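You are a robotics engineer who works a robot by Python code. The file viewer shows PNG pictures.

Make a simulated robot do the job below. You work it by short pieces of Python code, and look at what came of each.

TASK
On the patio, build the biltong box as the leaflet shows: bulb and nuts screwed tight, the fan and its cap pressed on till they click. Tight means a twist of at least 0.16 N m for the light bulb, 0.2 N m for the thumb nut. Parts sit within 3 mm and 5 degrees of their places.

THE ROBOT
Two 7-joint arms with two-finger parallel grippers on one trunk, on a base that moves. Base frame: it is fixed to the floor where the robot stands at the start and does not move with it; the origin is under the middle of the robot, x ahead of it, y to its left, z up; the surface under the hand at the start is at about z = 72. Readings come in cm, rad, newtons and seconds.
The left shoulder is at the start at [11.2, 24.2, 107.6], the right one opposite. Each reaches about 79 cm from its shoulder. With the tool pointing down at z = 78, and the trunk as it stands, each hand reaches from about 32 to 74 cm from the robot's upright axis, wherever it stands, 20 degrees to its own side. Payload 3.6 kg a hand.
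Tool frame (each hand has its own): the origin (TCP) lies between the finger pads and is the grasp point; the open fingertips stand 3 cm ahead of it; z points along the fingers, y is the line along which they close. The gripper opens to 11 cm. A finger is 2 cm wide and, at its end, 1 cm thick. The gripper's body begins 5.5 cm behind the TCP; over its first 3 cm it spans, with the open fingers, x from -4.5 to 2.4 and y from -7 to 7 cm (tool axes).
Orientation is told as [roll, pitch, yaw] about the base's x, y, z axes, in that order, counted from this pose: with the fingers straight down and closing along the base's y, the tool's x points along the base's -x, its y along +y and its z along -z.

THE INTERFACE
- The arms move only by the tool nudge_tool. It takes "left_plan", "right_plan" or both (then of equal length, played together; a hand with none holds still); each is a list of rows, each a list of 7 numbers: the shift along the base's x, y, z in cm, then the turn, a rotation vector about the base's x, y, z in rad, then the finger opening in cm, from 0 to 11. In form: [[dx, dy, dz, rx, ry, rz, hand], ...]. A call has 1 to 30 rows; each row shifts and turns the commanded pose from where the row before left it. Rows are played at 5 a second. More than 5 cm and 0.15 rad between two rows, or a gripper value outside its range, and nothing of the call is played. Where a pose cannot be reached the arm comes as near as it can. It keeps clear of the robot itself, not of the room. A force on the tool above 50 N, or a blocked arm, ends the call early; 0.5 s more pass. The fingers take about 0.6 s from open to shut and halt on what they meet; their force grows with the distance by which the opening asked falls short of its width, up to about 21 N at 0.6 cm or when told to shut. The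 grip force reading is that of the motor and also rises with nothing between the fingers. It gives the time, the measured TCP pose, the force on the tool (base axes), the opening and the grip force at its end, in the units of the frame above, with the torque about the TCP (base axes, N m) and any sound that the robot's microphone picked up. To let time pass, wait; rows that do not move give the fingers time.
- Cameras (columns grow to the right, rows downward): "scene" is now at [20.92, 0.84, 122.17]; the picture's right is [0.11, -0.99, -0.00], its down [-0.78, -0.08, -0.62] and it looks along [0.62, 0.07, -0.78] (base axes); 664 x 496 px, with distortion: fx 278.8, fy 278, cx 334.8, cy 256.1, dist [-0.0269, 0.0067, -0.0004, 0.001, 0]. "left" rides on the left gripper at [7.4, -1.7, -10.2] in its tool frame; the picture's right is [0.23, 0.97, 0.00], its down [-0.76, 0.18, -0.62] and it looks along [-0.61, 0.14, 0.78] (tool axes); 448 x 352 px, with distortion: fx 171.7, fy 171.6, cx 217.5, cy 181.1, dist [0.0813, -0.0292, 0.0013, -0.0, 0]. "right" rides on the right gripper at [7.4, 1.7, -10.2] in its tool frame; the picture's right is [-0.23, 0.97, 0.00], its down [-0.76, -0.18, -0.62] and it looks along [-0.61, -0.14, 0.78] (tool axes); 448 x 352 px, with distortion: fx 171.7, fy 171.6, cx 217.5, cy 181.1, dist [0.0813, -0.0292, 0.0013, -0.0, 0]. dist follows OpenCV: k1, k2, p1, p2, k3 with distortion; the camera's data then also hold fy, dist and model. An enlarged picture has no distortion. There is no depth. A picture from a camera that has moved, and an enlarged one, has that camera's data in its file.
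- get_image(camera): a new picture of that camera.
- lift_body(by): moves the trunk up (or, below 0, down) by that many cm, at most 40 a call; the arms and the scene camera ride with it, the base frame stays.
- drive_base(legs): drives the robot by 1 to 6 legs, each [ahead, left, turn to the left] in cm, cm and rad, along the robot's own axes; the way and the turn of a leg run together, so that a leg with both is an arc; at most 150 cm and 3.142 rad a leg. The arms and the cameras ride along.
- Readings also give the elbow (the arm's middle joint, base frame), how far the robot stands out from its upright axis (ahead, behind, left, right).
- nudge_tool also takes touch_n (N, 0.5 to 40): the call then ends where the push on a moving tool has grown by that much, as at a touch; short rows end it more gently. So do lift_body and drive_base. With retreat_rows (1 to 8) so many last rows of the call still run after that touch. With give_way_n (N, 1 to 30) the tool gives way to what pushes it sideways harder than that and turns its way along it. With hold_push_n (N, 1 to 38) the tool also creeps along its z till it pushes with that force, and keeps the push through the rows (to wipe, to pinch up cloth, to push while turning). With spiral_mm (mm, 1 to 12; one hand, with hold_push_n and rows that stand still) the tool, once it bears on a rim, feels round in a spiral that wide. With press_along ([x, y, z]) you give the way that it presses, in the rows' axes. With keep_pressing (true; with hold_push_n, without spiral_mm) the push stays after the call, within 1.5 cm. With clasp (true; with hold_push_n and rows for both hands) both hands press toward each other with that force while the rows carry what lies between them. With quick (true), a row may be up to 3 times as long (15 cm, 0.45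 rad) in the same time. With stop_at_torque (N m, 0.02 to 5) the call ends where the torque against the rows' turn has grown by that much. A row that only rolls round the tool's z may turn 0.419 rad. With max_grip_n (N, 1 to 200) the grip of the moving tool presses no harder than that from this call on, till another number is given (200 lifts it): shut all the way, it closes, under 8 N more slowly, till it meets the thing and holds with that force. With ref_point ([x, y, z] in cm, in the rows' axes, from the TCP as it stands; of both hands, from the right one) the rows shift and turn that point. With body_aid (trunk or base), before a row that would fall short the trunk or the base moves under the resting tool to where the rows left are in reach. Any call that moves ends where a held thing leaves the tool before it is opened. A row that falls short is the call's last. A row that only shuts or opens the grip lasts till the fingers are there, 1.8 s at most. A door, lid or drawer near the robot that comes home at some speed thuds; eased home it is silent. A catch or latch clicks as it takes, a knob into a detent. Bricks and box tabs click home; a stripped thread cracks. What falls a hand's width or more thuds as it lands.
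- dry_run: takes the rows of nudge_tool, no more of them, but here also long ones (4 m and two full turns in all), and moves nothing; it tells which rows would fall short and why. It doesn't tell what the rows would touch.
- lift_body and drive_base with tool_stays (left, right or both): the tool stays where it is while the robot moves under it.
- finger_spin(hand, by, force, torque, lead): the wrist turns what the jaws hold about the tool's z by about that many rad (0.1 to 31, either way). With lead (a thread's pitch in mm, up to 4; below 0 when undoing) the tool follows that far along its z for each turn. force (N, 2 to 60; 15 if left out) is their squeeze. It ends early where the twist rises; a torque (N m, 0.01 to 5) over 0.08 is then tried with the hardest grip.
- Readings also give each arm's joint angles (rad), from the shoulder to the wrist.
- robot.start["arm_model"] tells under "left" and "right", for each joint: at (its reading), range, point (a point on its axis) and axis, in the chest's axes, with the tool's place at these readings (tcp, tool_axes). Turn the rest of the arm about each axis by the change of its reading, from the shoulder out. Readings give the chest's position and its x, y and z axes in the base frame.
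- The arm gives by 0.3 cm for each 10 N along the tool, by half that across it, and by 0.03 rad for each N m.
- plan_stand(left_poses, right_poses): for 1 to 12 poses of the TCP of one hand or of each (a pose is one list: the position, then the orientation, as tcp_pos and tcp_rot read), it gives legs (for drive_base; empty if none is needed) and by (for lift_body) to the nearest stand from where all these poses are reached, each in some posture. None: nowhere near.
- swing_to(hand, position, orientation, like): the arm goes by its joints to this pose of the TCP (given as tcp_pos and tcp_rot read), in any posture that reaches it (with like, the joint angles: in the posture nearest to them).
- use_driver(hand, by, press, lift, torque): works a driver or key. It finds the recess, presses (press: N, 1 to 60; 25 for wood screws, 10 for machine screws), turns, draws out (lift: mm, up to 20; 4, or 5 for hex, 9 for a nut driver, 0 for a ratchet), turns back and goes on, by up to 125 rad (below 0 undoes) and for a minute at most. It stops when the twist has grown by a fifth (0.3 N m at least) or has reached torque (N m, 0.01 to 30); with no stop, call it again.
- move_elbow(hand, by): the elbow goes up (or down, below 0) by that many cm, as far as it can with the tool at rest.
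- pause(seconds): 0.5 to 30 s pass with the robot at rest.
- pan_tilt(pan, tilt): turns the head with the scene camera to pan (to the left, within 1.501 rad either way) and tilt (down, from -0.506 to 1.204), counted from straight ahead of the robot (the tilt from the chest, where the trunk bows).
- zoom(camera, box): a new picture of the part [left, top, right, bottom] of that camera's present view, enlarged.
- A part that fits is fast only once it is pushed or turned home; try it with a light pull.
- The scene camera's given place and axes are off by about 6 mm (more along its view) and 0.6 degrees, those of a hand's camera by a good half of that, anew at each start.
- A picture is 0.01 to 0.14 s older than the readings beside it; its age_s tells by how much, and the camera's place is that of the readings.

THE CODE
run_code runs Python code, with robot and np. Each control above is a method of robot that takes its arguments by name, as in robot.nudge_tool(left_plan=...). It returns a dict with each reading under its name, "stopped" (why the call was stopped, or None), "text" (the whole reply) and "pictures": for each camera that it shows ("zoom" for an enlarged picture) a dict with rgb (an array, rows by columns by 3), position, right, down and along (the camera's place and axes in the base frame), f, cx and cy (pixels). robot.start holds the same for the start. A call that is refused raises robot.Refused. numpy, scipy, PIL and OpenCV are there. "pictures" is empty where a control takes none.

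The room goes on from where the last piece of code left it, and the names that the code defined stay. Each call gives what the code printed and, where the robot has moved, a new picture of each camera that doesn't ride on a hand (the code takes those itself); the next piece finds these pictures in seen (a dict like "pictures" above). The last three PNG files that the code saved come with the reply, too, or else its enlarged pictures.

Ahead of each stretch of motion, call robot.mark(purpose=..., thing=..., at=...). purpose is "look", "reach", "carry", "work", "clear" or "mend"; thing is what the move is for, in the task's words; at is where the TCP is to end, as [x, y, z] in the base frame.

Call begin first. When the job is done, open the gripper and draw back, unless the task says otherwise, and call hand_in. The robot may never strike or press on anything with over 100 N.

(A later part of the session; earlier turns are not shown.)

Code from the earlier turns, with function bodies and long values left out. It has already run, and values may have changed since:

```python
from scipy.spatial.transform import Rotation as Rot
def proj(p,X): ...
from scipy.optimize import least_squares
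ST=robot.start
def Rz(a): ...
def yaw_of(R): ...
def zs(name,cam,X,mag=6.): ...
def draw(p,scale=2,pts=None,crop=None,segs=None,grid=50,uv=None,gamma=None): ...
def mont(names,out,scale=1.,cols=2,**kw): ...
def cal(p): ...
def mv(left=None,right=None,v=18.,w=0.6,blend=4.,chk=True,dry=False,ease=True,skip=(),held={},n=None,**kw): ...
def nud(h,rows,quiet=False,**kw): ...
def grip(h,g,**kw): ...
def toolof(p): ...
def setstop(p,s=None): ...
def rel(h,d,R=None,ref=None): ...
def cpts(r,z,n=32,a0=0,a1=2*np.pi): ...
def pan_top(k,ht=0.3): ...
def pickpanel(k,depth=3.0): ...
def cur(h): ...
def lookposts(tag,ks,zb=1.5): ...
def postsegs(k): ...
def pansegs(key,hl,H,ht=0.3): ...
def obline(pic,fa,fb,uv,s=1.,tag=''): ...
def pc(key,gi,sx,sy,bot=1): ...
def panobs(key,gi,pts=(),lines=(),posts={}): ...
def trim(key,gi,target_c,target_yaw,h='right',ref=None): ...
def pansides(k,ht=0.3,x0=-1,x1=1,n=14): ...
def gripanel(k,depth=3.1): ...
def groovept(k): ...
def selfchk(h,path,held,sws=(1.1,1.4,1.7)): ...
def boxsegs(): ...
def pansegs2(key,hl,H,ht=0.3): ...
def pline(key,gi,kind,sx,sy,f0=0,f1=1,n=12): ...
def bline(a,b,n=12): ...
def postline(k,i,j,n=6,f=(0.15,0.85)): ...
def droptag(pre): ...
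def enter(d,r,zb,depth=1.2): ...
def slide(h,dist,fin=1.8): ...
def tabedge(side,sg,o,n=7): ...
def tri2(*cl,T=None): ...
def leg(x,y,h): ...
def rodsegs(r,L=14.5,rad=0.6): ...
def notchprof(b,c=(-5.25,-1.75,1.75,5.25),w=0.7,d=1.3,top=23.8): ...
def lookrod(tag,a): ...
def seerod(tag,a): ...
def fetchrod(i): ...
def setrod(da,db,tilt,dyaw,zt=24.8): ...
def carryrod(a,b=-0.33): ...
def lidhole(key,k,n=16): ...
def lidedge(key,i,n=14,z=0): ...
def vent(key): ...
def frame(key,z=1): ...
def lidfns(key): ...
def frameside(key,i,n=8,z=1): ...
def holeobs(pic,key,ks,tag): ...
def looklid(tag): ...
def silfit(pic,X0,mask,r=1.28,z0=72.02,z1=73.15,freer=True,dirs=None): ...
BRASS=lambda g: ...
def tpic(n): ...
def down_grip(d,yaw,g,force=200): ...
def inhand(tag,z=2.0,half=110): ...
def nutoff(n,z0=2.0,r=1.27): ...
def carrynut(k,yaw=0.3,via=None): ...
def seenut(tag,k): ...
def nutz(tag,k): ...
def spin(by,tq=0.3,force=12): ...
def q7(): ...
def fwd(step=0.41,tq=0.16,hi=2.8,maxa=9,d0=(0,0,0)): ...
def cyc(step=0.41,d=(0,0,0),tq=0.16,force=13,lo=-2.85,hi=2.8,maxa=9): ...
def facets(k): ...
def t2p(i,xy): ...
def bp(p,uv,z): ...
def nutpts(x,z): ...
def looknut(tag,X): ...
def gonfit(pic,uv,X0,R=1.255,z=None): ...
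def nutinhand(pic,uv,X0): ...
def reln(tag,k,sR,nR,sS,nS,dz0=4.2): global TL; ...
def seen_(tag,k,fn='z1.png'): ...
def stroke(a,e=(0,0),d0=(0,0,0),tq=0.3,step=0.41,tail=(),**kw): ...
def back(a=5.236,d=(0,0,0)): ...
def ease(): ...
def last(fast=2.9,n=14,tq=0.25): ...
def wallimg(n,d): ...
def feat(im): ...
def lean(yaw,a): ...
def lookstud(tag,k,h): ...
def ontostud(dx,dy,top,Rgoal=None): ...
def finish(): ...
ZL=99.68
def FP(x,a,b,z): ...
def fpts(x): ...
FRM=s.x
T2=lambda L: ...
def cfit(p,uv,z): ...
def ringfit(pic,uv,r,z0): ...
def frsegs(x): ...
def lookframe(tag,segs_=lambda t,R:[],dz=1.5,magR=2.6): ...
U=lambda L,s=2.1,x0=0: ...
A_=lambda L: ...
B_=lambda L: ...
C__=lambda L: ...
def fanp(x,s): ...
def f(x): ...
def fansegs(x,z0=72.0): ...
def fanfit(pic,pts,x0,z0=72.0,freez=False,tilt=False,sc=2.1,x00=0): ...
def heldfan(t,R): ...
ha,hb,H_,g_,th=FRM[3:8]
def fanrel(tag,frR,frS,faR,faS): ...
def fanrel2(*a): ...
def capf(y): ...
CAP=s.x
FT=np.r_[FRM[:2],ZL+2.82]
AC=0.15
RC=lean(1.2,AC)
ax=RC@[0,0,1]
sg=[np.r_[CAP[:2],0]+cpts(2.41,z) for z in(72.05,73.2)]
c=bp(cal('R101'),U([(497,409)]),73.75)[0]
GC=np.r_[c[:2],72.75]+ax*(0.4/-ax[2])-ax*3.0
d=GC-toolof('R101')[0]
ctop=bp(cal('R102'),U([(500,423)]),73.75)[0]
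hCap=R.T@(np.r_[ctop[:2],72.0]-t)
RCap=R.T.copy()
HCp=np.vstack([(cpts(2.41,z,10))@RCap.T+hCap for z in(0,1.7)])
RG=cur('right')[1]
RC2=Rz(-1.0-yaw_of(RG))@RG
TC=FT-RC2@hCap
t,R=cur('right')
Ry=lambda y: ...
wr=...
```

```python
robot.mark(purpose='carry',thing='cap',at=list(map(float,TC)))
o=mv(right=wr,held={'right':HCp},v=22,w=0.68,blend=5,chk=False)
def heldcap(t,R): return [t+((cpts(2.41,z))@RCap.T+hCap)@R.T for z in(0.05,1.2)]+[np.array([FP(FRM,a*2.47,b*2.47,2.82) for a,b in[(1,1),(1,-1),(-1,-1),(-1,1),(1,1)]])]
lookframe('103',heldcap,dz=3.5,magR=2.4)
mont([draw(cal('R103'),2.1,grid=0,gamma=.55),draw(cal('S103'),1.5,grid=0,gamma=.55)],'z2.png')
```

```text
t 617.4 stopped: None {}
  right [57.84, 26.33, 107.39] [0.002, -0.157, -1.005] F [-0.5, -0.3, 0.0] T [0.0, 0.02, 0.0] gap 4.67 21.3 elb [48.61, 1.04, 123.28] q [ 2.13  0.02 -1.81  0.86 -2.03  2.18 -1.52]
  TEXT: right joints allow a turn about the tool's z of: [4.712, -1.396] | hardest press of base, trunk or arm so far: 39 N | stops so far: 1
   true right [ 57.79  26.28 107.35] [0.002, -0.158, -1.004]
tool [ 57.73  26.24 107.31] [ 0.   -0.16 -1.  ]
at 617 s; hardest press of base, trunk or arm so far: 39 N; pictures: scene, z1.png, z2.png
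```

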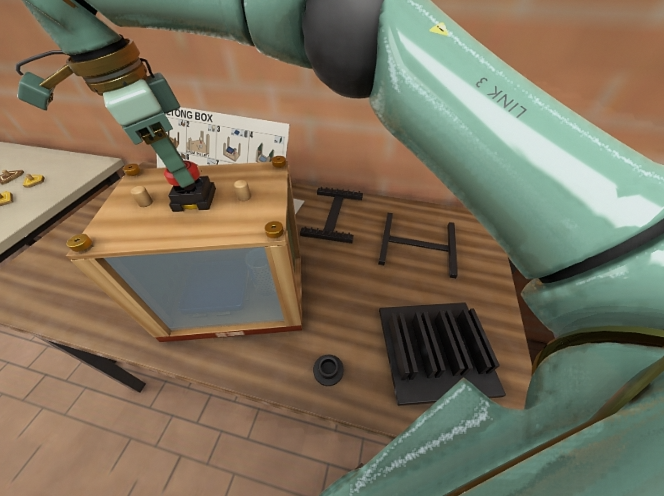

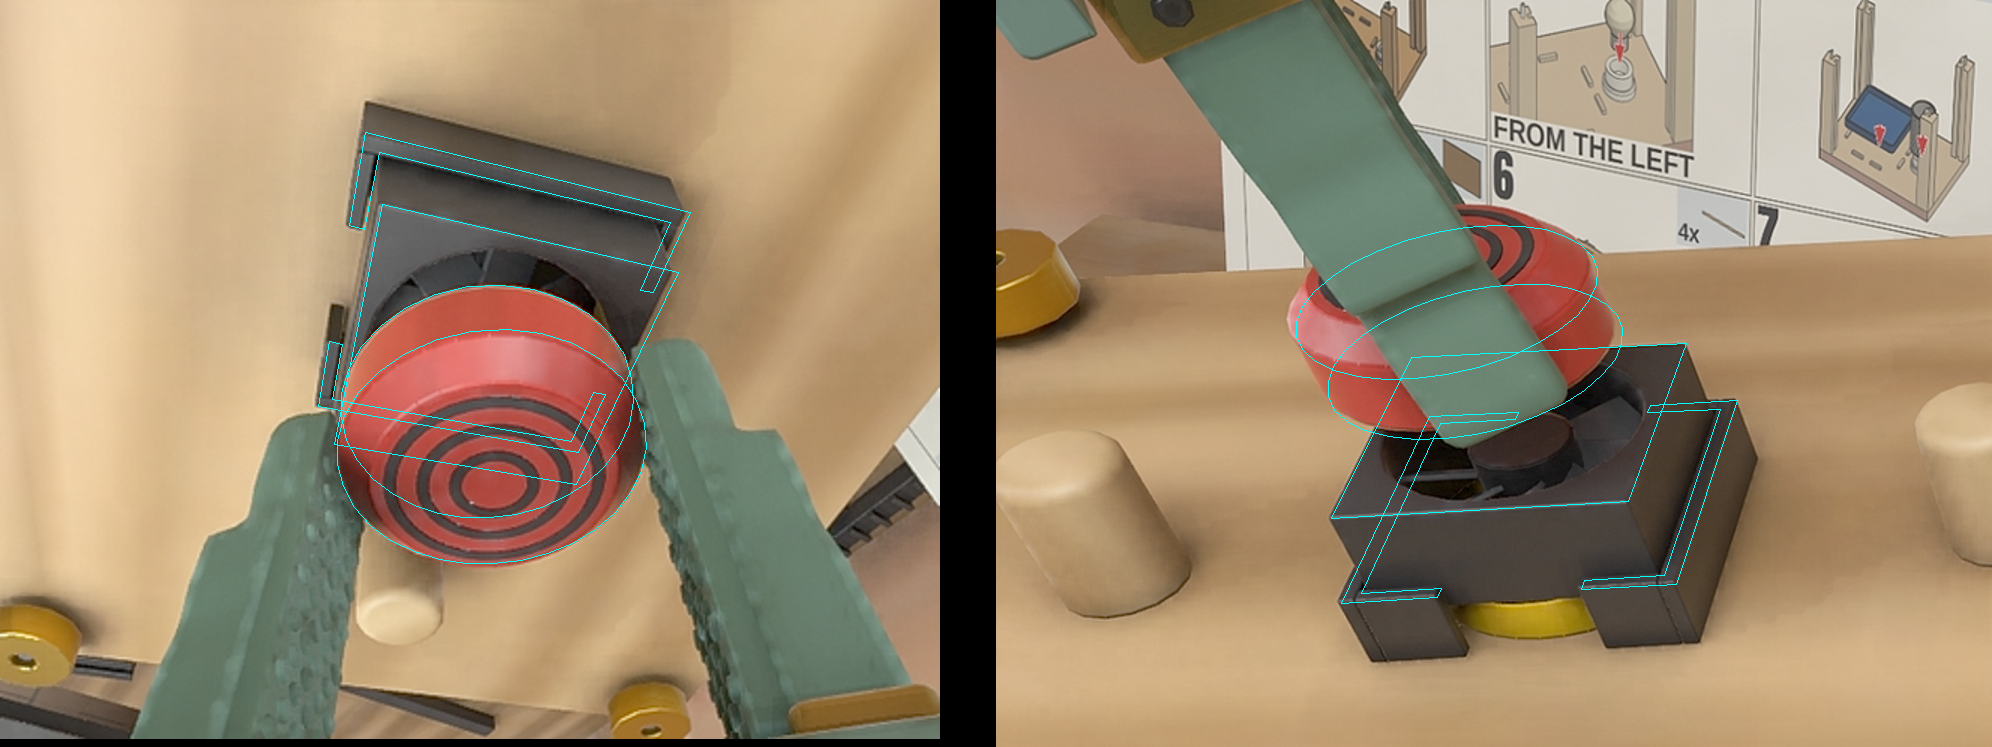

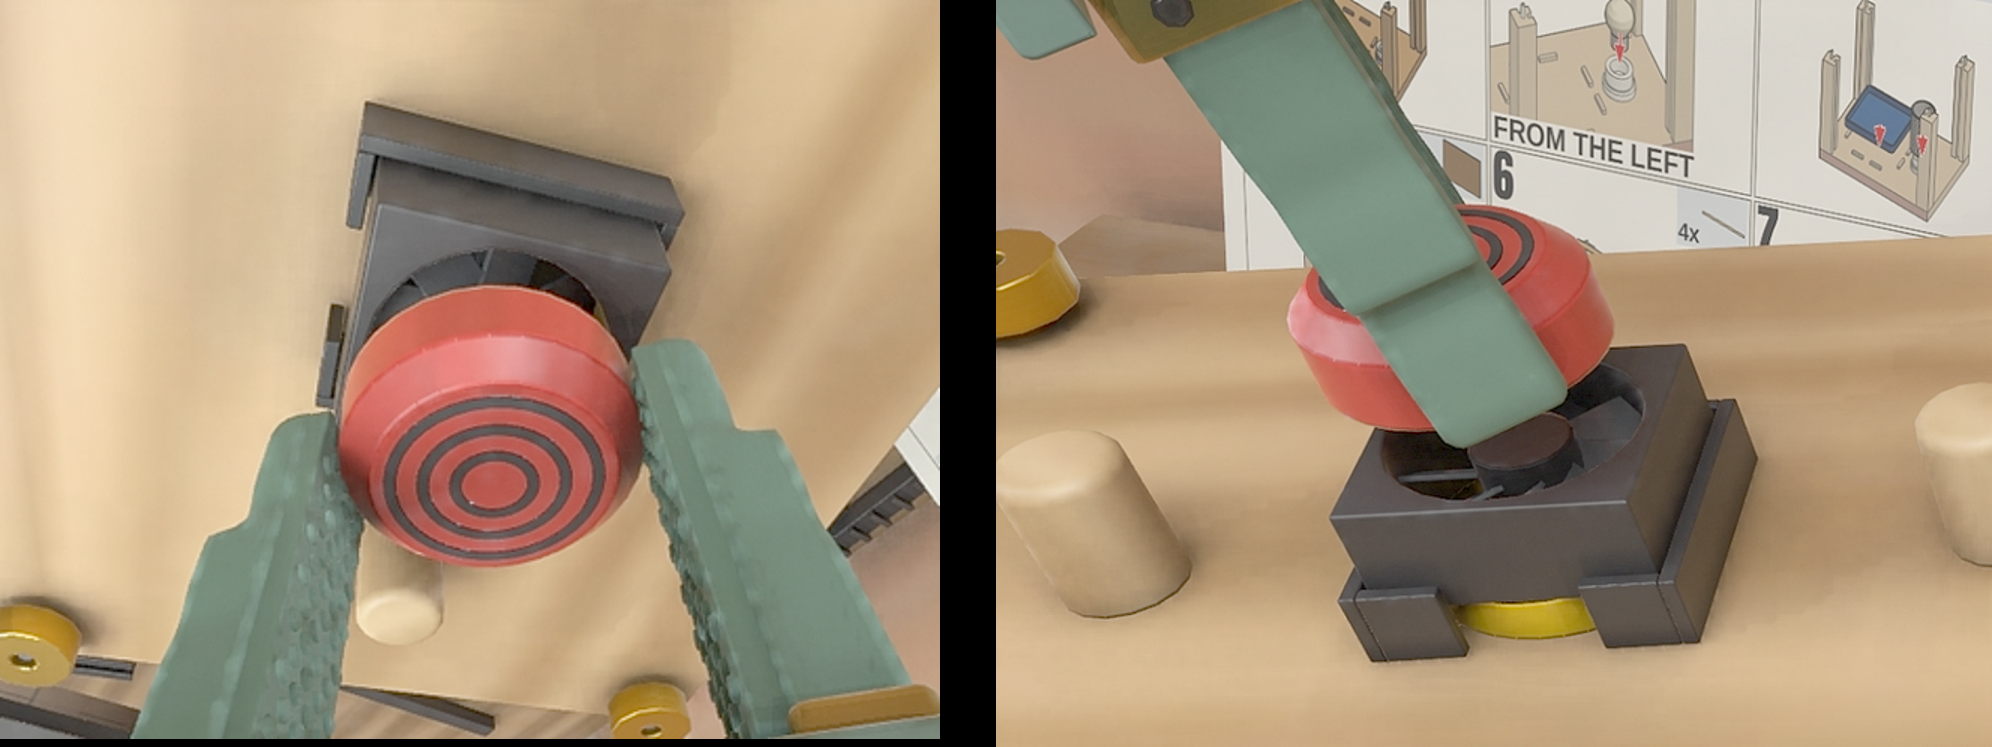

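```python
def caprel(tag,fR,fS,cR,cS):
    pR,pS=cal('R'+tag),cal('S'+tag)
    def part(p,UU,fr,cp,off,y):
        r=[(proj(p,FP(FRM,*a)+off)[0]-UU(u))/30 for u,a in fr]; c0=y[:2]+off[:2]; z0=y[2]+off[2]
        if cp.get('top'): r.append(bp(p,[UU(cp['top'])],z0+y[11])[0][:2]-c0)
        for k,dz in(('bot',0),('up',y[10])):
            if cp.get(k): r.append(np.linalg.norm(bp(p,UU(cp[k]),z0+dz)[:,:2]-c0,axis=1)-y[9])
        return np.concatenate(r)
    f=lambda y:np.r_[part(pR,lambda u:U(u),fR,cR,y[3:6],y),part(pS,lambda u:U(u,1.5,996),fS,cS,y[6:9],y),y[3:9]*0.1,(y[9:]-[2.39,1.15,1.7])*0.3]
    s=least_squares(f,[58.1,25.9,104,0,0,0,0,0,0,2.4,1.15,1.7]); y=s.x
    print('off',np.round(y[:2]-FRM[:2],3),'bottom over fan %.2f'%(y[2]-ZL-2.82),'cams',y[3:9],'size',y[9:],'rms %.3f'%np.sqrt((s.fun**2).mean())); return y
F_=2.47
fR=[((366,101),(-ha,hb,0)),((671,178),(ha,hb,0)),((360,135),(-ha,hb,H_)),((685,212),(ha,hb,H_)),((317,405),(-ha,-hb,H_)),((347,225),(-ha,g_,H_)),((377,203),(-F_,F_,2.82)),((671,269),(F_,F_,2.82))]
fS=[((1332,518),(-F_,F_,2.82)),((1627,501),(-F_,-F_,2.82)),((1684,345),(F_,-F_,2.82)),((1372,661),(-ha,hb,0)),((1700,642),(-ha,-hb,0)),((1734,399),(ha,-hb,H_)),((1757,459),(ha,-hb,0)),((1339,602),(-ha,hb,H_))]
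cR=dict(top=(495,484),bot=[(495,285),(420,298),(365,340),(570,302),(618,345)],up=[(490,333),(420,346),(560,345),(370,380),(605,375)])
cS=dict(bot=[(1335,413),(1365,427),(1400,431),(1435,429),(1570,386),(1600,358),(1614,328)],up=[(1288,322),(1305,350),(1340,363),(1385,366),(1535,325),(1575,293),(1590,260)])
yc=caprel('103',fR,fS,cR,cS); t,R=toolof('R103'); print('model',t+R@hCap-FT)
```

```text
off [-0.19  0.11] bottom over fan 1.67 cams [-0.04 -0.09 -0.17  0.13  0.11 -0.07] size [2.41 1.24 1.67] rms 0.024
model [-0.2   0.02  1.47]
at 617 s; hardest press of base, trunk or arm so far: 39 N; pictures: none, as the robot has not moved
```

```python
t,R=cur('right'); r=Rot.from_matrix(RC2@R.T).as_rotvec(); r[2]=0; c=np.cross(r,R@hCap); print(r,c); z0=t[2]
o=nud('right',[[0.19-c[0],-0.09-c[1],-0.3,*r,0],[0,0,-0.45,0,0,0,0],[0,0,-0.35,0,0,0,0]]+[[0,0,-0.15,0,0,0,0]]*7,touch_n=3)
print('bottom over fan about %.2f'%(1.62+cur('right')[0][2]-z0))
lookframe('104',dz=3.0,magR=2.4); mont([draw(cal('R104'),2.1,grid=0,gamma=.55),draw(cal('S104'),1.5,grid=0,gamma=.55)],'z1.png')
```

```text
[ 0.01 -0.    0.  ] [ 0.    0.03 -0.  ]
t 619.1 stopped: stopped in row 6 (right hand): the force on the tool changed by as much as was asked; the commanded pose now lies on the row's line, as far along as the tool got {}
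  right [58.04, 26.15, 106.2] [0.008, -0.145, -1.007] F [-2.2, 0.6, -0.5] T [0.0, 0.04, -0.01] gap 4.67 20.7 elb [49.63, 0.22, 122.17] q [ 2.1   0.06 -1.79  0.91 -2.03  2.14 -1.47]
  TEXT: right joints allow a turn about the tool's z of: [4.712, -1.571] | hardest press of base, trunk or arm so far: 39 N | stops so far: 1 | stopped in row 6 (right hand): the force on the tool changed by as much as was asked; the commanded pose now lies on the row's line, as far along as the tool got
bottom over fan about 0.48
tool [ 57.96  26.05 106.23] [ 0.01 -0.14 -1.  ]
at 619 s; hardest press of base, trunk or arm so far: 39 N; pictures: scene, z1.png
```

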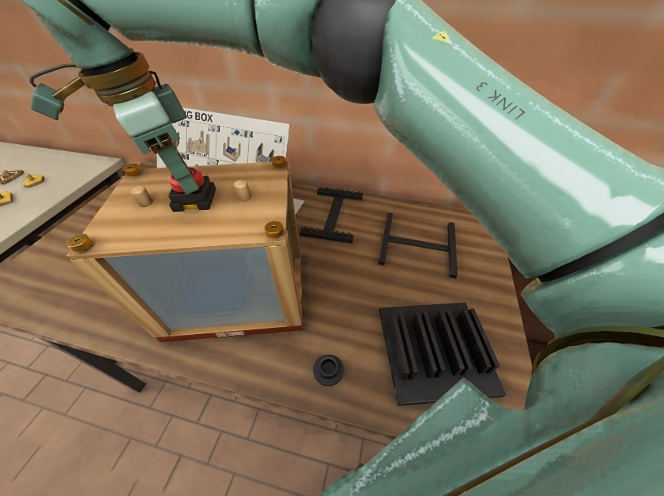

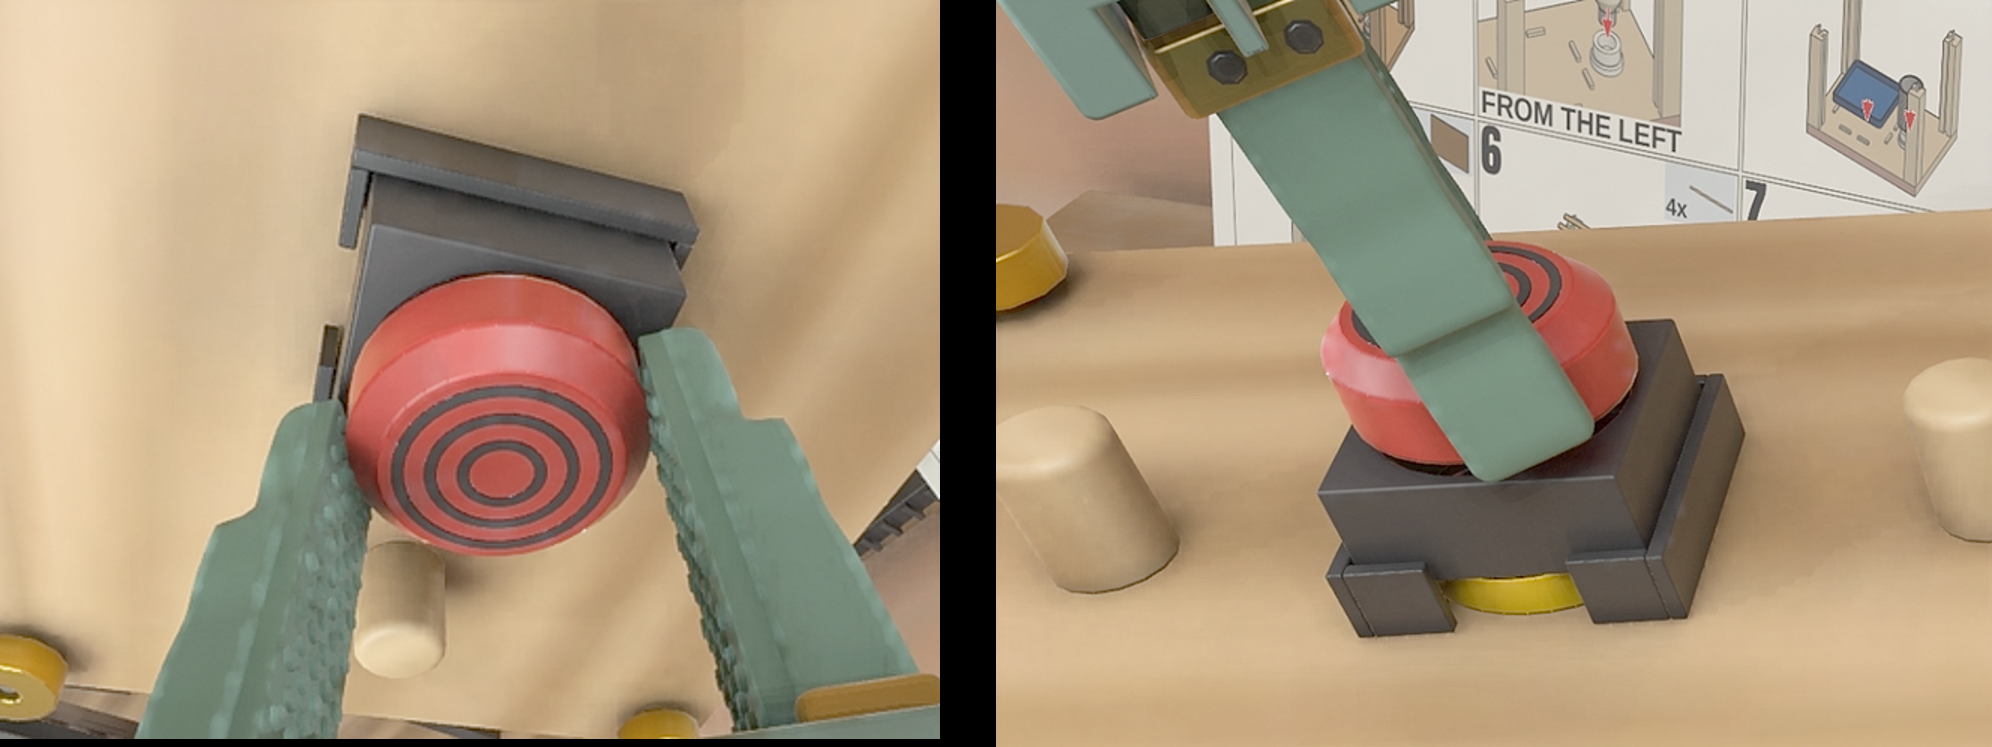

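```python
fR=[((359,113),(-ha,hb,0)),((683,193),(ha,hb,0)),((352,152),(-ha,hb,H_)),((699,232),(ha,hb,H_)),((339,246),(-ha,g_,H_)),((371,224),(-F_,F_,2.82)),((686,294),(F_,F_,2.82))]
fS=[((1319,493),(-F_,F_,2.82)),((1614,476),(-F_,-F_,2.82)),((1672,319),(F_,-F_,2.82)),((1359,636),(-ha,hb,0)),((1687,617),(-ha,-hb,0)),((1722,374),(ha,-hb,H_)),((1744,434),(ha,-hb,0)),((1326,577),(-ha,hb,H_))]
cR=dict(top=(502,473),bot=[(502,274),(427,287),(372,329),(577,291),(625,334)],up=[(497,322),(427,335),(567,334),(377,369),(612,364)])
cS=dict(bot=[(1362,443),(1392,459),(1425,464),(1462,463),(1596,419),(1626,391),(1638,361)],up=[(1321,352),(1338,382),(1372,395),(1416,399),(1560,358),(1600,325),(1614,294)])
yc=caprel('104',fR,fS,cR,cS)
```

```text
off [ 0.02 -0.  ] bottom over fan 0.36 cams [-0.03 -0.13  0.05  0.1   0.11 -0.06] size [2.41 1.31 1.69] rms 0.026
at 619 s; hardest press of base, trunk or arm so far: 39 N; pictures: none, as the robot has not moved
```

```python
t,R=cur('right'); robot.mark(purpose='work',thing='cap',at=[float(t[0]),float(t[1]),float(t[2]-0.4)]); z0=t[2]
o=nud('right',[[-0.03,0.01,-0.13,0,0,0,0]]+[[0,0,-0.13,0,0,0,0]]*6+[[0,0,0,0,0,0,0]]*2,touch_n=18)
print('sank %.2f'%(z0-cur('right')[0][2]))
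lookframe('105',dz=3.0,magR=2.4); mont([draw(cal('R105'),2.1,grid=0,gamma=.55),draw(cal('S105'),1.5,grid=0,gamma=.55)],'z1.png')
```

```text
t 621.0 stopped: None {'heard': 'snap, pop'}
  right [57.96, 26.09, 105.78] [0.014, -0.145, -1.003] F [0.7, 2.2, 13.5] T [-0.09, 0.03, 0.04] gap 4.67 21.2 elb [49.47, 0.32, 122.2] q [ 2.1   0.06 -1.79  0.92 -2.03  2.13 -1.45]
  TEXT: right joints allow a turn about the tool's z of: [4.712, -1.571] | heard: snap, pop | hardest press of base, trunk or arm so far: 39 N | stops so far: 1
sank 0.40
tool [ 57.87  26.11 105.86] [ 0.01 -0.14 -1.  ]
at 621 s; hardest press of base, trunk or arm so far: 39 N; pictures: scene, z1.png
```

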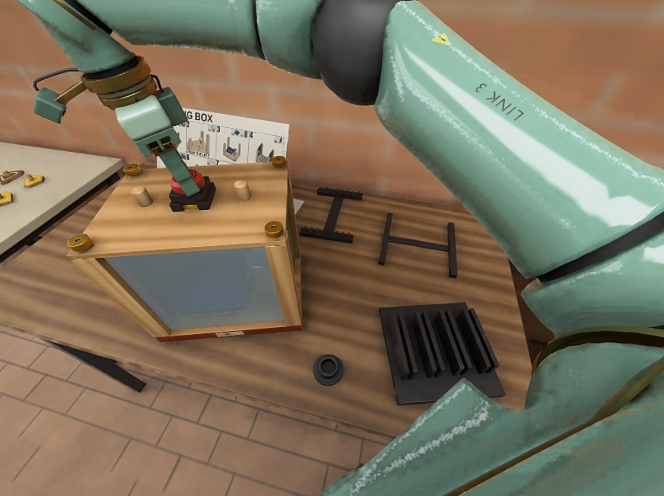

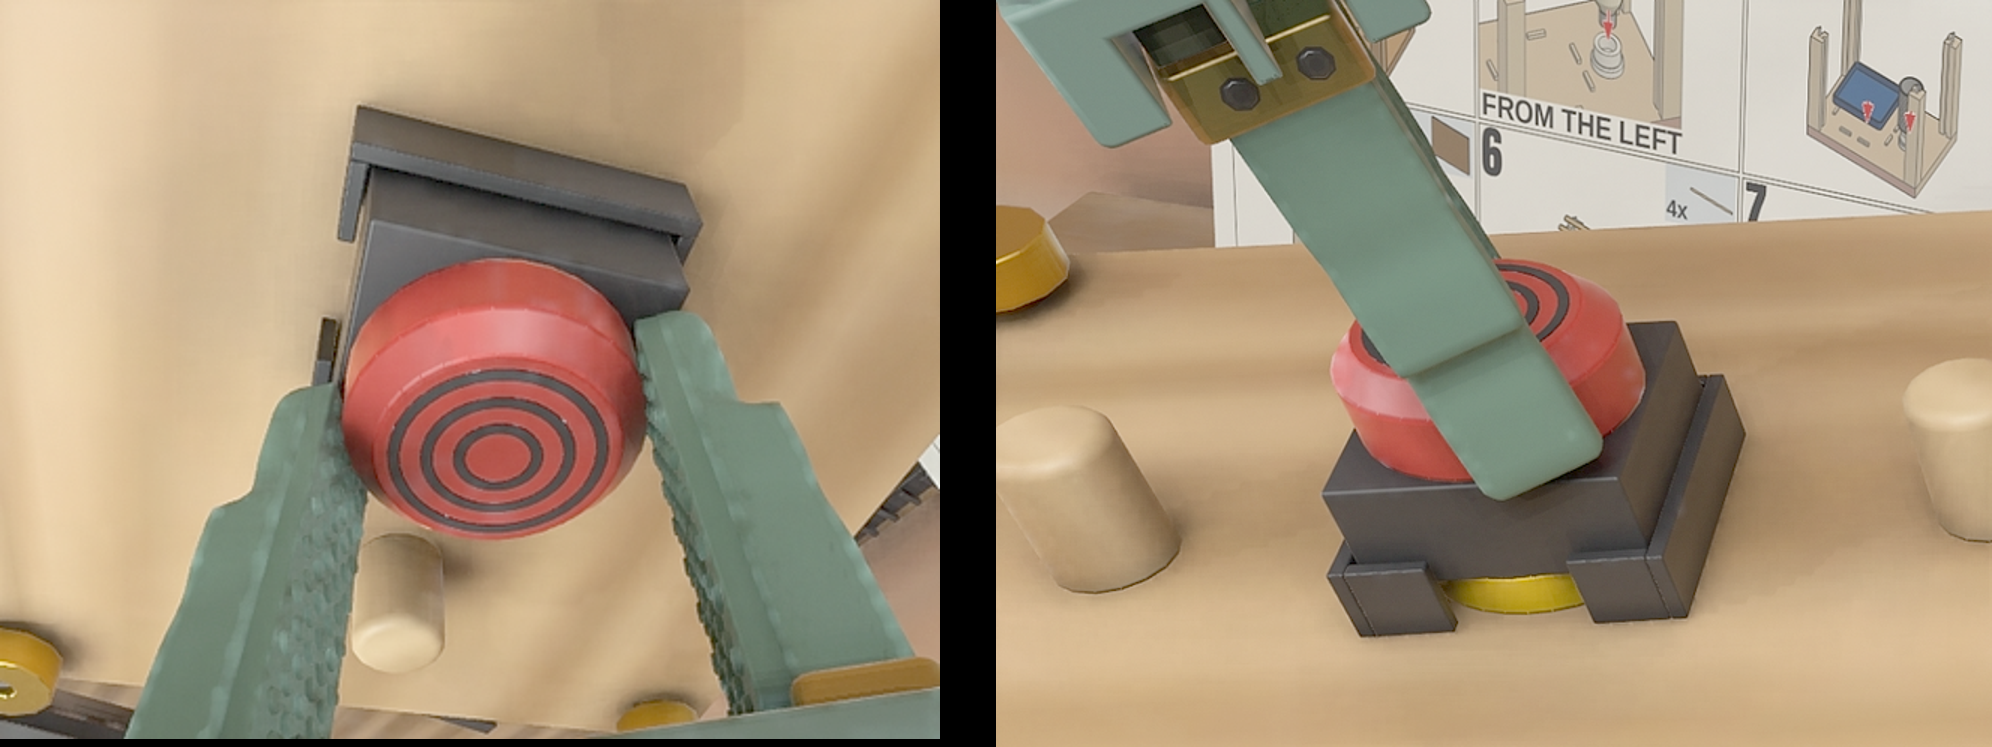

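```python
z0=cur('right')[0][2]
o=nud('right',[[0.01,0.03,0.25,0,0,0,0],[0,0,0.22,0,0,0,0],[0,0,0.15,0,0,0,0]]+[[0,0,0,0,0,0,0]]*2)
print('rose %.2f'%(cur('right')[0][2]-z0))
lookframe('106',dz=3.0,magR=2.4); mont([draw(cal('R106'),2.1,grid=0,gamma=.55),draw(cal('S106'),1.5,grid=0,gamma=.55)],'z1.png')
```

```text
t 622.1 stopped: None {}
  right [58.09, 26.07, 105.85] [0.009, -0.144, -1.005] F [-0.1, 1.1, -1.3] T [0.06, 0.05, 0.04] gap 4.67 21.1 elb [49.52, 0.33, 122.27] q [ 2.1   0.06 -1.79  0.92 -2.03  2.13 -1.46]
  TEXT: right joints allow a turn about the tool's z of: [4.712, -1.571] | hardest press of base, trunk or arm so far: 39 N | stops so far: 1
rose -0.01
tool [ 58.    26.09 105.77] [ 0.01 -0.14 -1.  ]
at 622 s; hardest press of base, trunk or arm so far: 39 N; pictures: scene, z1.png
```

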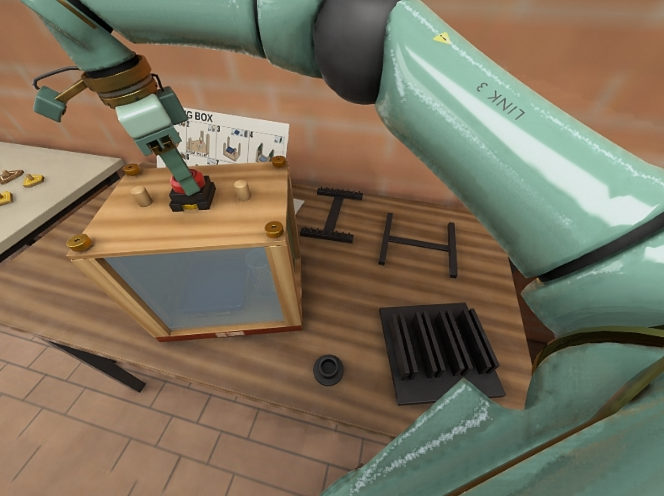

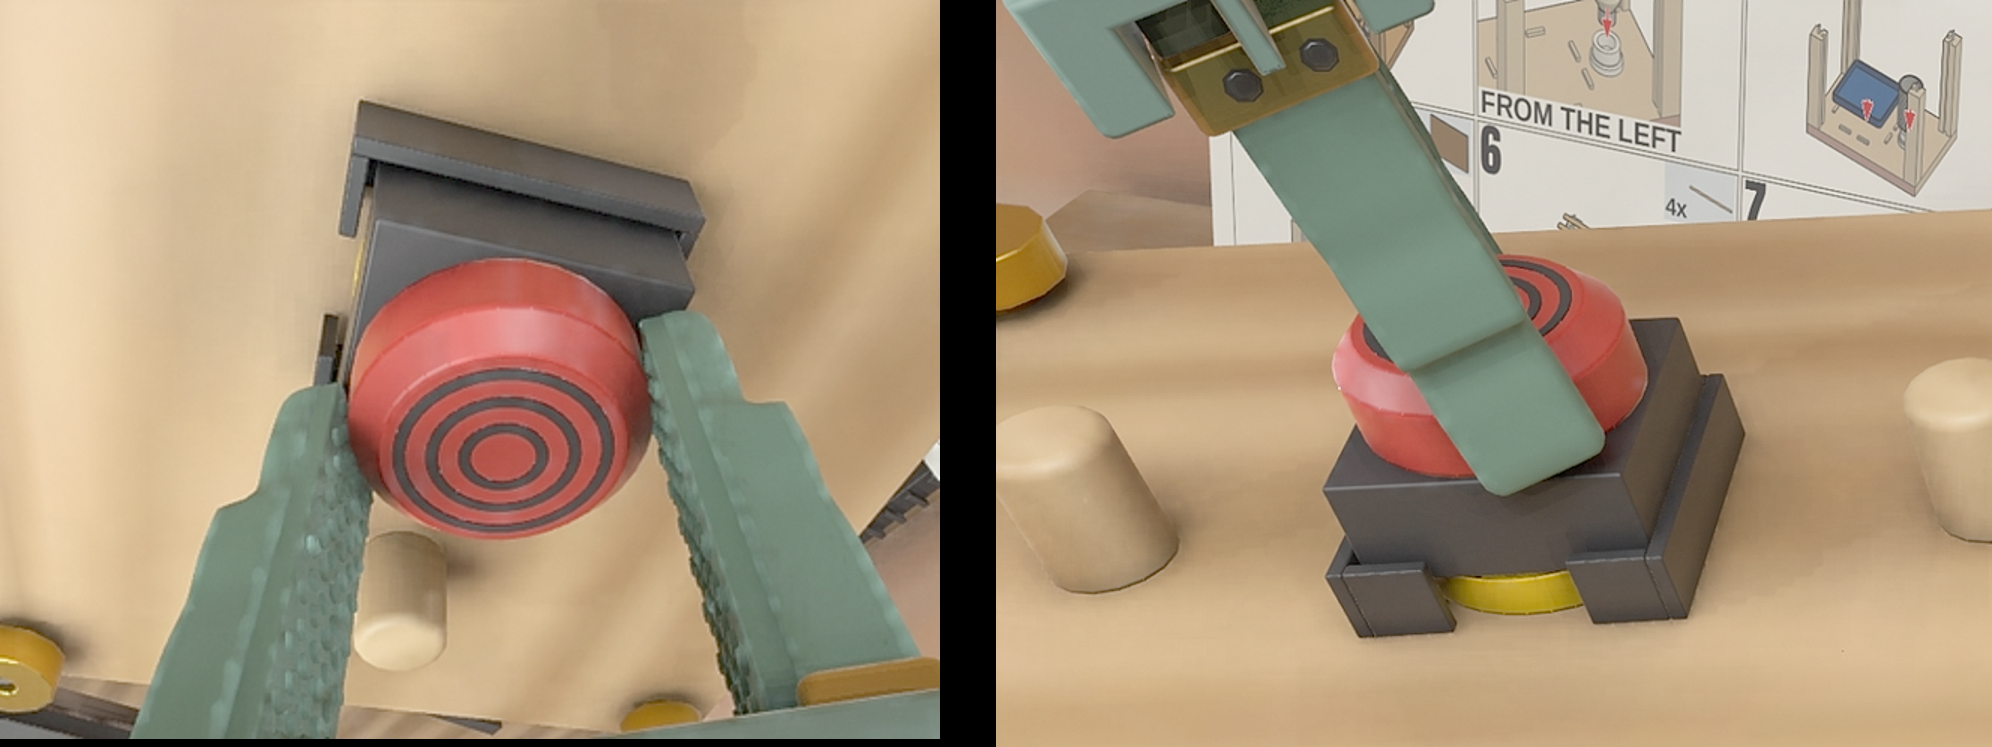

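```python
t,R=cur('right'); robot.mark(purpose='mend',thing='fan',at=[float(t[0]),float(t[1]),float(t[2]+1.1)]); z0=t[2]
o=nud('right',[[-0.03,0.05,0.2,0,0,0,0],[0,0,0.35,0,0,0,0],[0,0,0.35,0,0,0,0],[0,0,0.2,0,0,0,0]]+[[0,0,0,0,0,0,0]],touch_n=4)
print('rose %.2f'%(cur('right')[0][2]-z0))
lookframe('107',dz=3.0,magR=2.4); mont([draw(cal('R107'),2.1,grid=0,gamma=.55),draw(cal('S107'),1.5,grid=0,gamma=.55)],'z1.png')
```

```text
t 623.5 stopped: None {}
  right [58.12, 26.11, 106.98] [0.008, -0.144, -1.005] F [0.4, 0.4, -0.5] T [-0.02, -0.02, 0.01] gap 4.67 21.0 elb [49.03, 0.53, 122.79] q [ 2.12  0.05 -1.8   0.9  -2.02  2.15 -1.48]
  TEXT: right joints allow a turn about the tool's z of: [4.712, -1.571] | hardest press of base, trunk or arm so far: 39 N | stops so far: 1
rose 1.16
tool [ 58.03  26.05 106.97] [ 0.01 -0.14 -1.01]
at 624 s; hardest press of base, trunk or arm so far: 39 N; pictures: scene, z1.png
```

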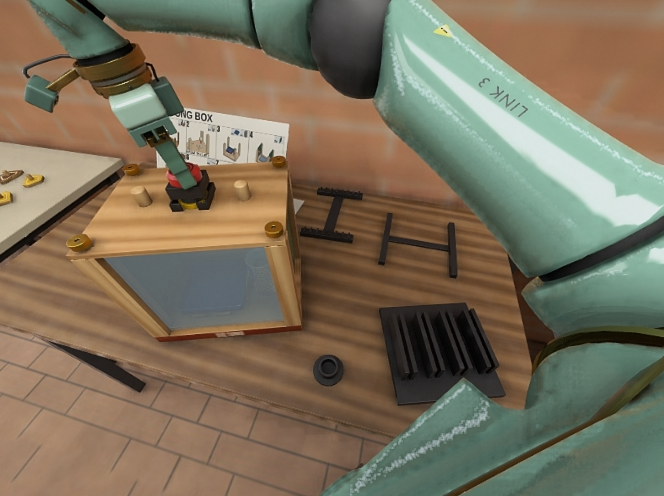

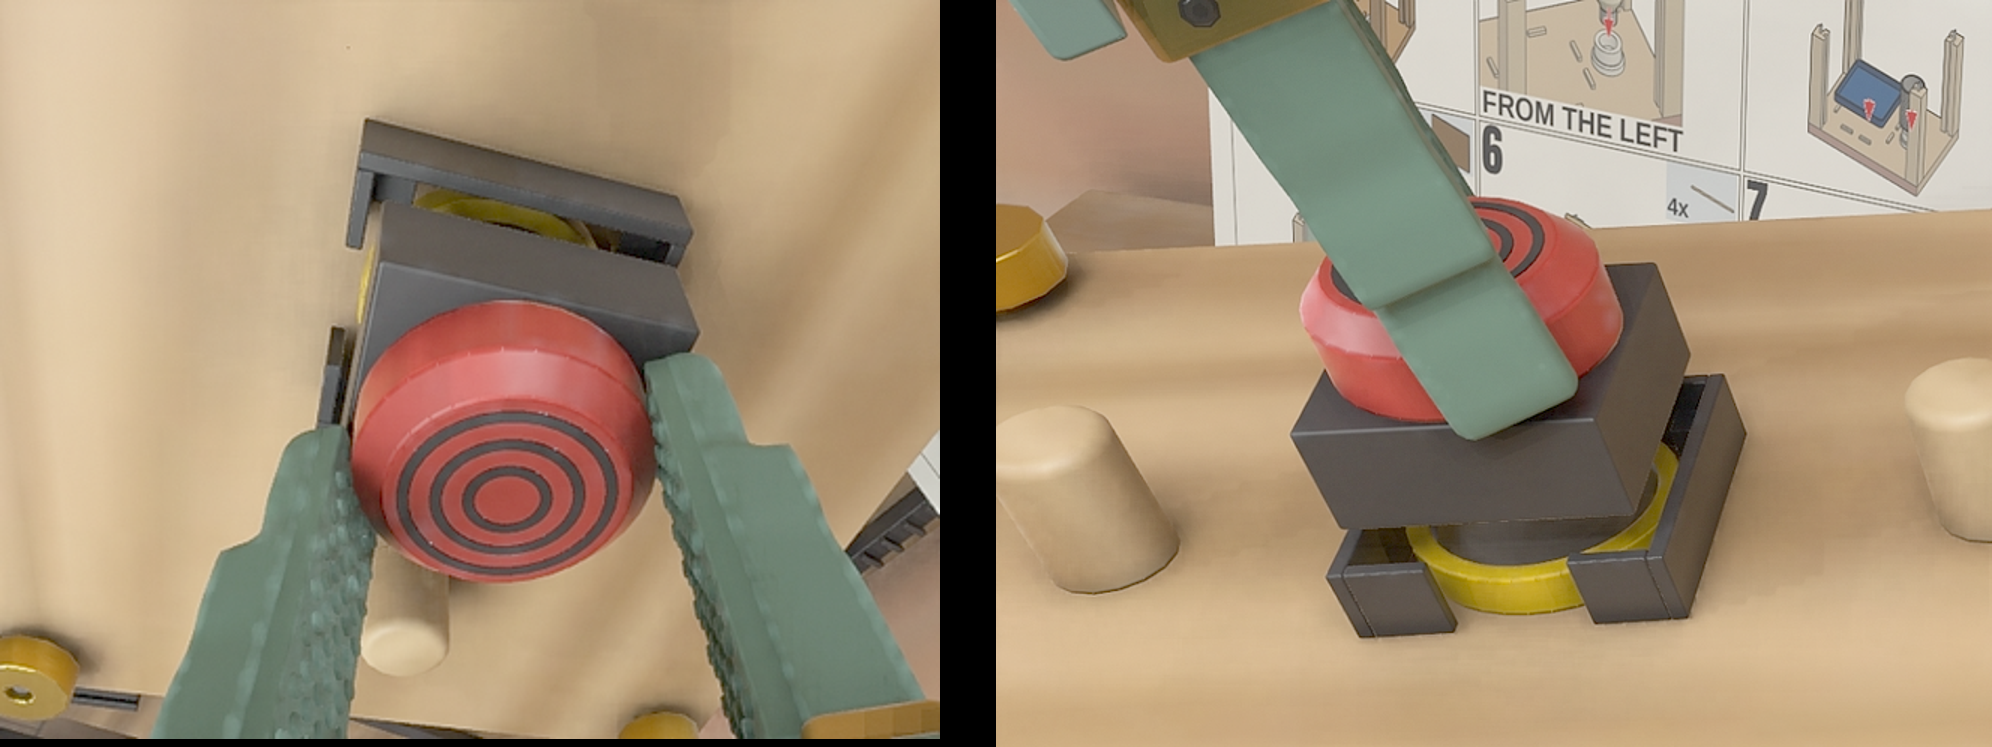

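```python
frR=[((366,118),(-ha,hb,0)),((679,196),(ha,hb,0)),((360,155),(-ha,hb,H_)),((694,233),(ha,hb,H_)),((346,246),(-ha,g_,H_))]
frS=[((1327,577),(-ha,hb,H_)),((1360,636),(-ha,hb,0)),((1456,630),(-ha,g_,0)),((1596,623),(-ha,-g_,0)),((1688,617),(-ha,-hb,0)),((1723,374),(ha,-hb,H_)),((1746,434),(ha,-hb,0))]
faR=[((377,264),(-1,-1,1)),((699,333),(-1,1,1)),((384,202),(-1,-1,0)),((675,267),(-1,1,0))]
faS=[((1292,435),(-1,-1,1)),((1593,419),(1,-1,1)),((1654,262),(1,1,1)),((1691,354),(1,1,0)),((1634,513),(1,-1,0)),((1343,529),(-1,-1,0))]
yf=fanrel2('107',frR,frS,faR,faS)
```

```text
off [ 0.07 -0.02] bottom over lid 1.98 tilt [-0.0, -0.002] dyaw -0.000 cams [ 0.03 -0.13  0.03  0.09  0.08 -0.03] size [2.47 1.95] rms 0.45
top over lid 3.93
at 624 s; hardest press of base, trunk or arm so far: 39 N; pictures: none, as the robot has not moved
```

```python
z0=cur('right')[0][2]
o=nud('right',[[-0.07,0.02,-0.2,0,0,0,0],[0,0,-0.25,0,0,0,0],[0,0,-0.12,0,0,0,0]]+[[0,0,-0.07,0,0,0,0]]*4,touch_n=2)
print('bottom over lid about %.2f'%(1.98+cur('right')[0][2]-z0))
lookframe('108',dz=3.0,magR=2.4); mont([draw(cal('R108'),2.1,grid=0,gamma=.55),draw(cal('S108'),1.5,grid=0,gamma=.55)],'z1.png')
```

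```text
t 625.2 stopped: None {}
  right [58.02, 26.17, 106.25] [0.008, -0.144, -1.005] F [-0.3, -0.1, 0.2] T [0.03, -0.01, 0.02] gap 4.67 21.0 elb [49.6, 0.17, 122.33] q [ 2.11  0.06 -1.79  0.92 -2.02  2.13 -1.46]
  TEXT: right joints allow a turn about the tool's z of: [4.712, -1.571] | hardest press of base, trunk or arm so far: 39 N | stops so far: 1
bottom over lid about 1.16
tool [ 57.92  26.   106.07] [ 0.01 -0.15 -1.  ]
at 625 s; hardest press of base, trunk or arm so far: 39 N; pictures: scene, z1.png
```

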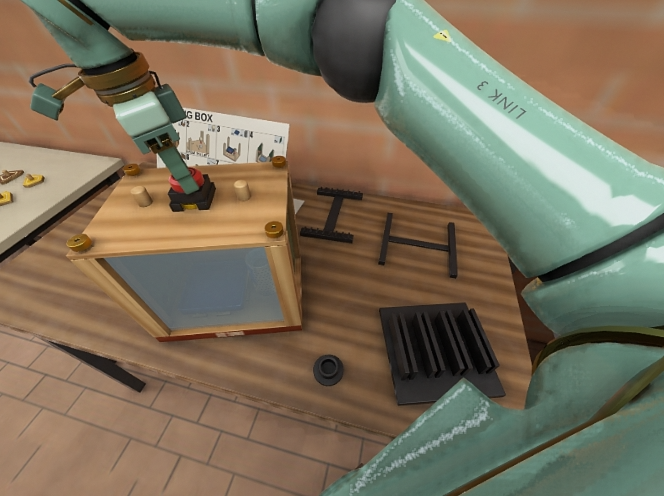

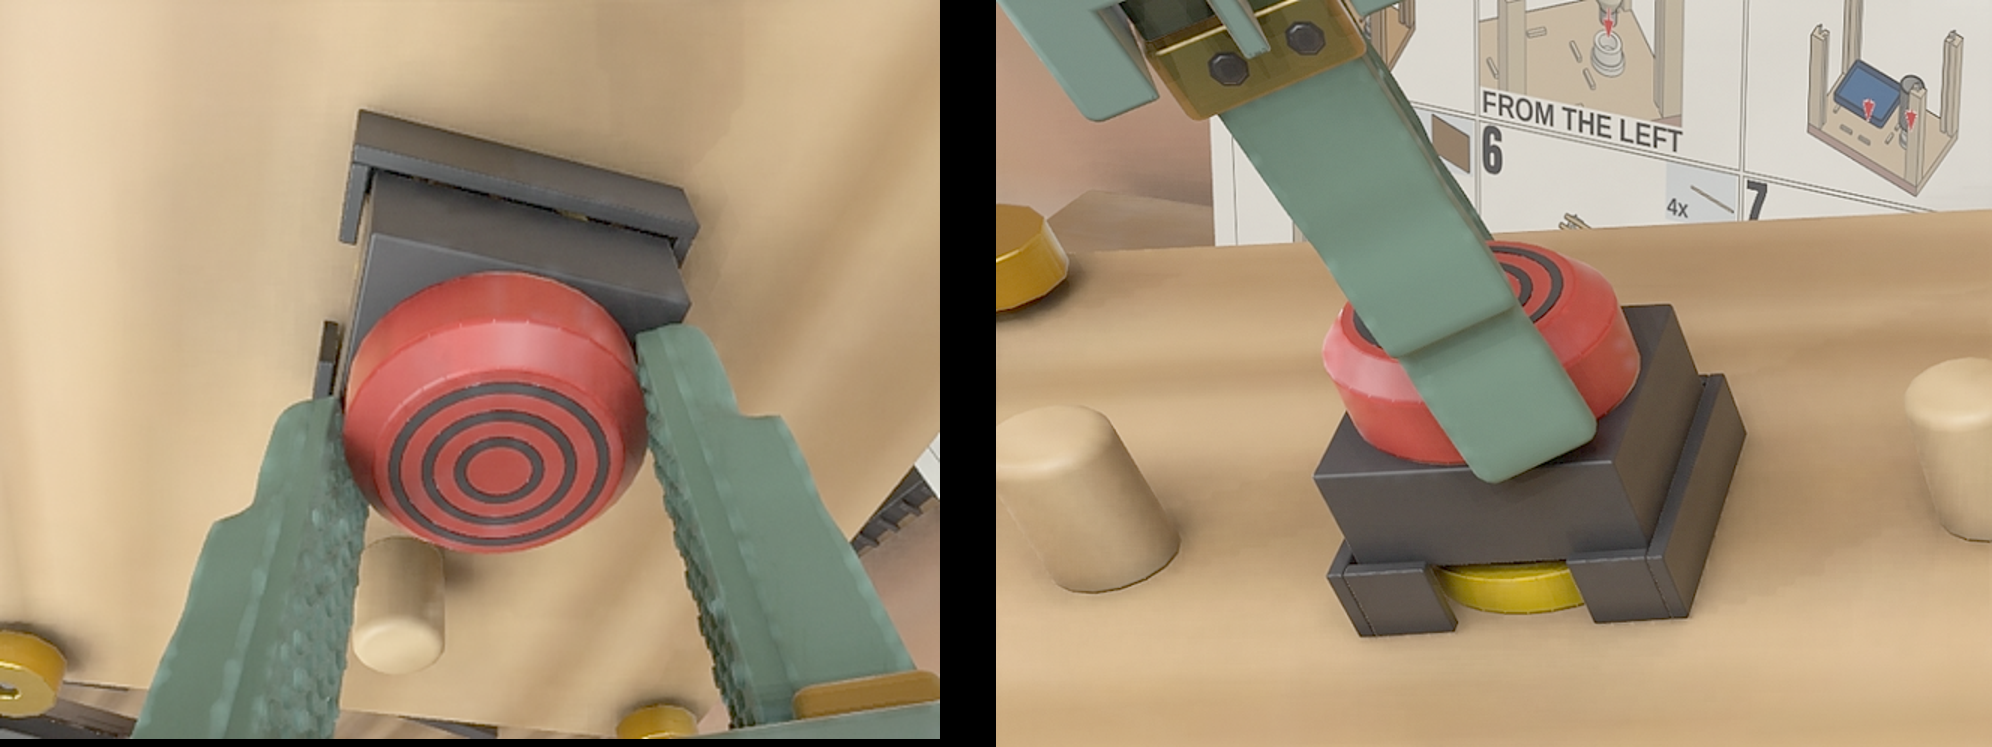

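```python
grip('right',5.7,quiet=True); print({k:v for k,v in ST.items() if k=='heard'})
t,R=cur('right')
o=mv(right=[([FRM[0]-0.05,FRM[1]+0.05,108.3],-1.0,5.7)],v=6,w=0.5,chk=False)
o=grip('right',0,max_grip_n=10)
lookframe('109',dz=3.5,magR=2.4); mont([draw(cal('R109'),2.1,grid=0,gamma=.55),draw(cal('S109'),1.5,grid=0,gamma=.55)],'z1.png')
```

```text
{}
t 627.4 stopped: None {}
  right [58.19, 25.96, 108.2] [0.0, -0.004, -0.997] F [0.7, -0.1, 0.4] T [0.02, 0.02, -0.02] gap 5.68 0.0 elb [50.56, -1.43, 122.81] q [ 2.11  0.13 -1.7   0.95 -1.97  2.1  -1.46]
  TEXT: right joints allow a turn about the tool's z of: [4.712, -1.571] | hardest press of base, trunk or arm so far: 39 N | stops so far: 1
   true right [ 58.12  25.98 108.21] [-0.001, -0.003, -0.997]
t 630.3 stopped: None {}
  right [58.29, 25.91, 108.23] [0.002, -0.003, -0.997] F [-0.5, -0.3, -0.1] T [0.03, -0.01, 0.01] gap 0.0 16.6 elb [50.75, -1.4, 122.62] q [ 2.11  0.13 -1.7   0.95 -1.96  2.09 -1.46]
  TEXT: right joints allow a turn about the tool's z of: [4.712, -1.571] | hardest press of base, trunk or arm so far: 39 N | stops so far: 1
tool [ 58.07  25.85 108.2 ] [ 0.   -0.   -0.99]
at 630 s; hardest press of base, trunk or arm so far: 39 N; pictures: scene, z1.png
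```

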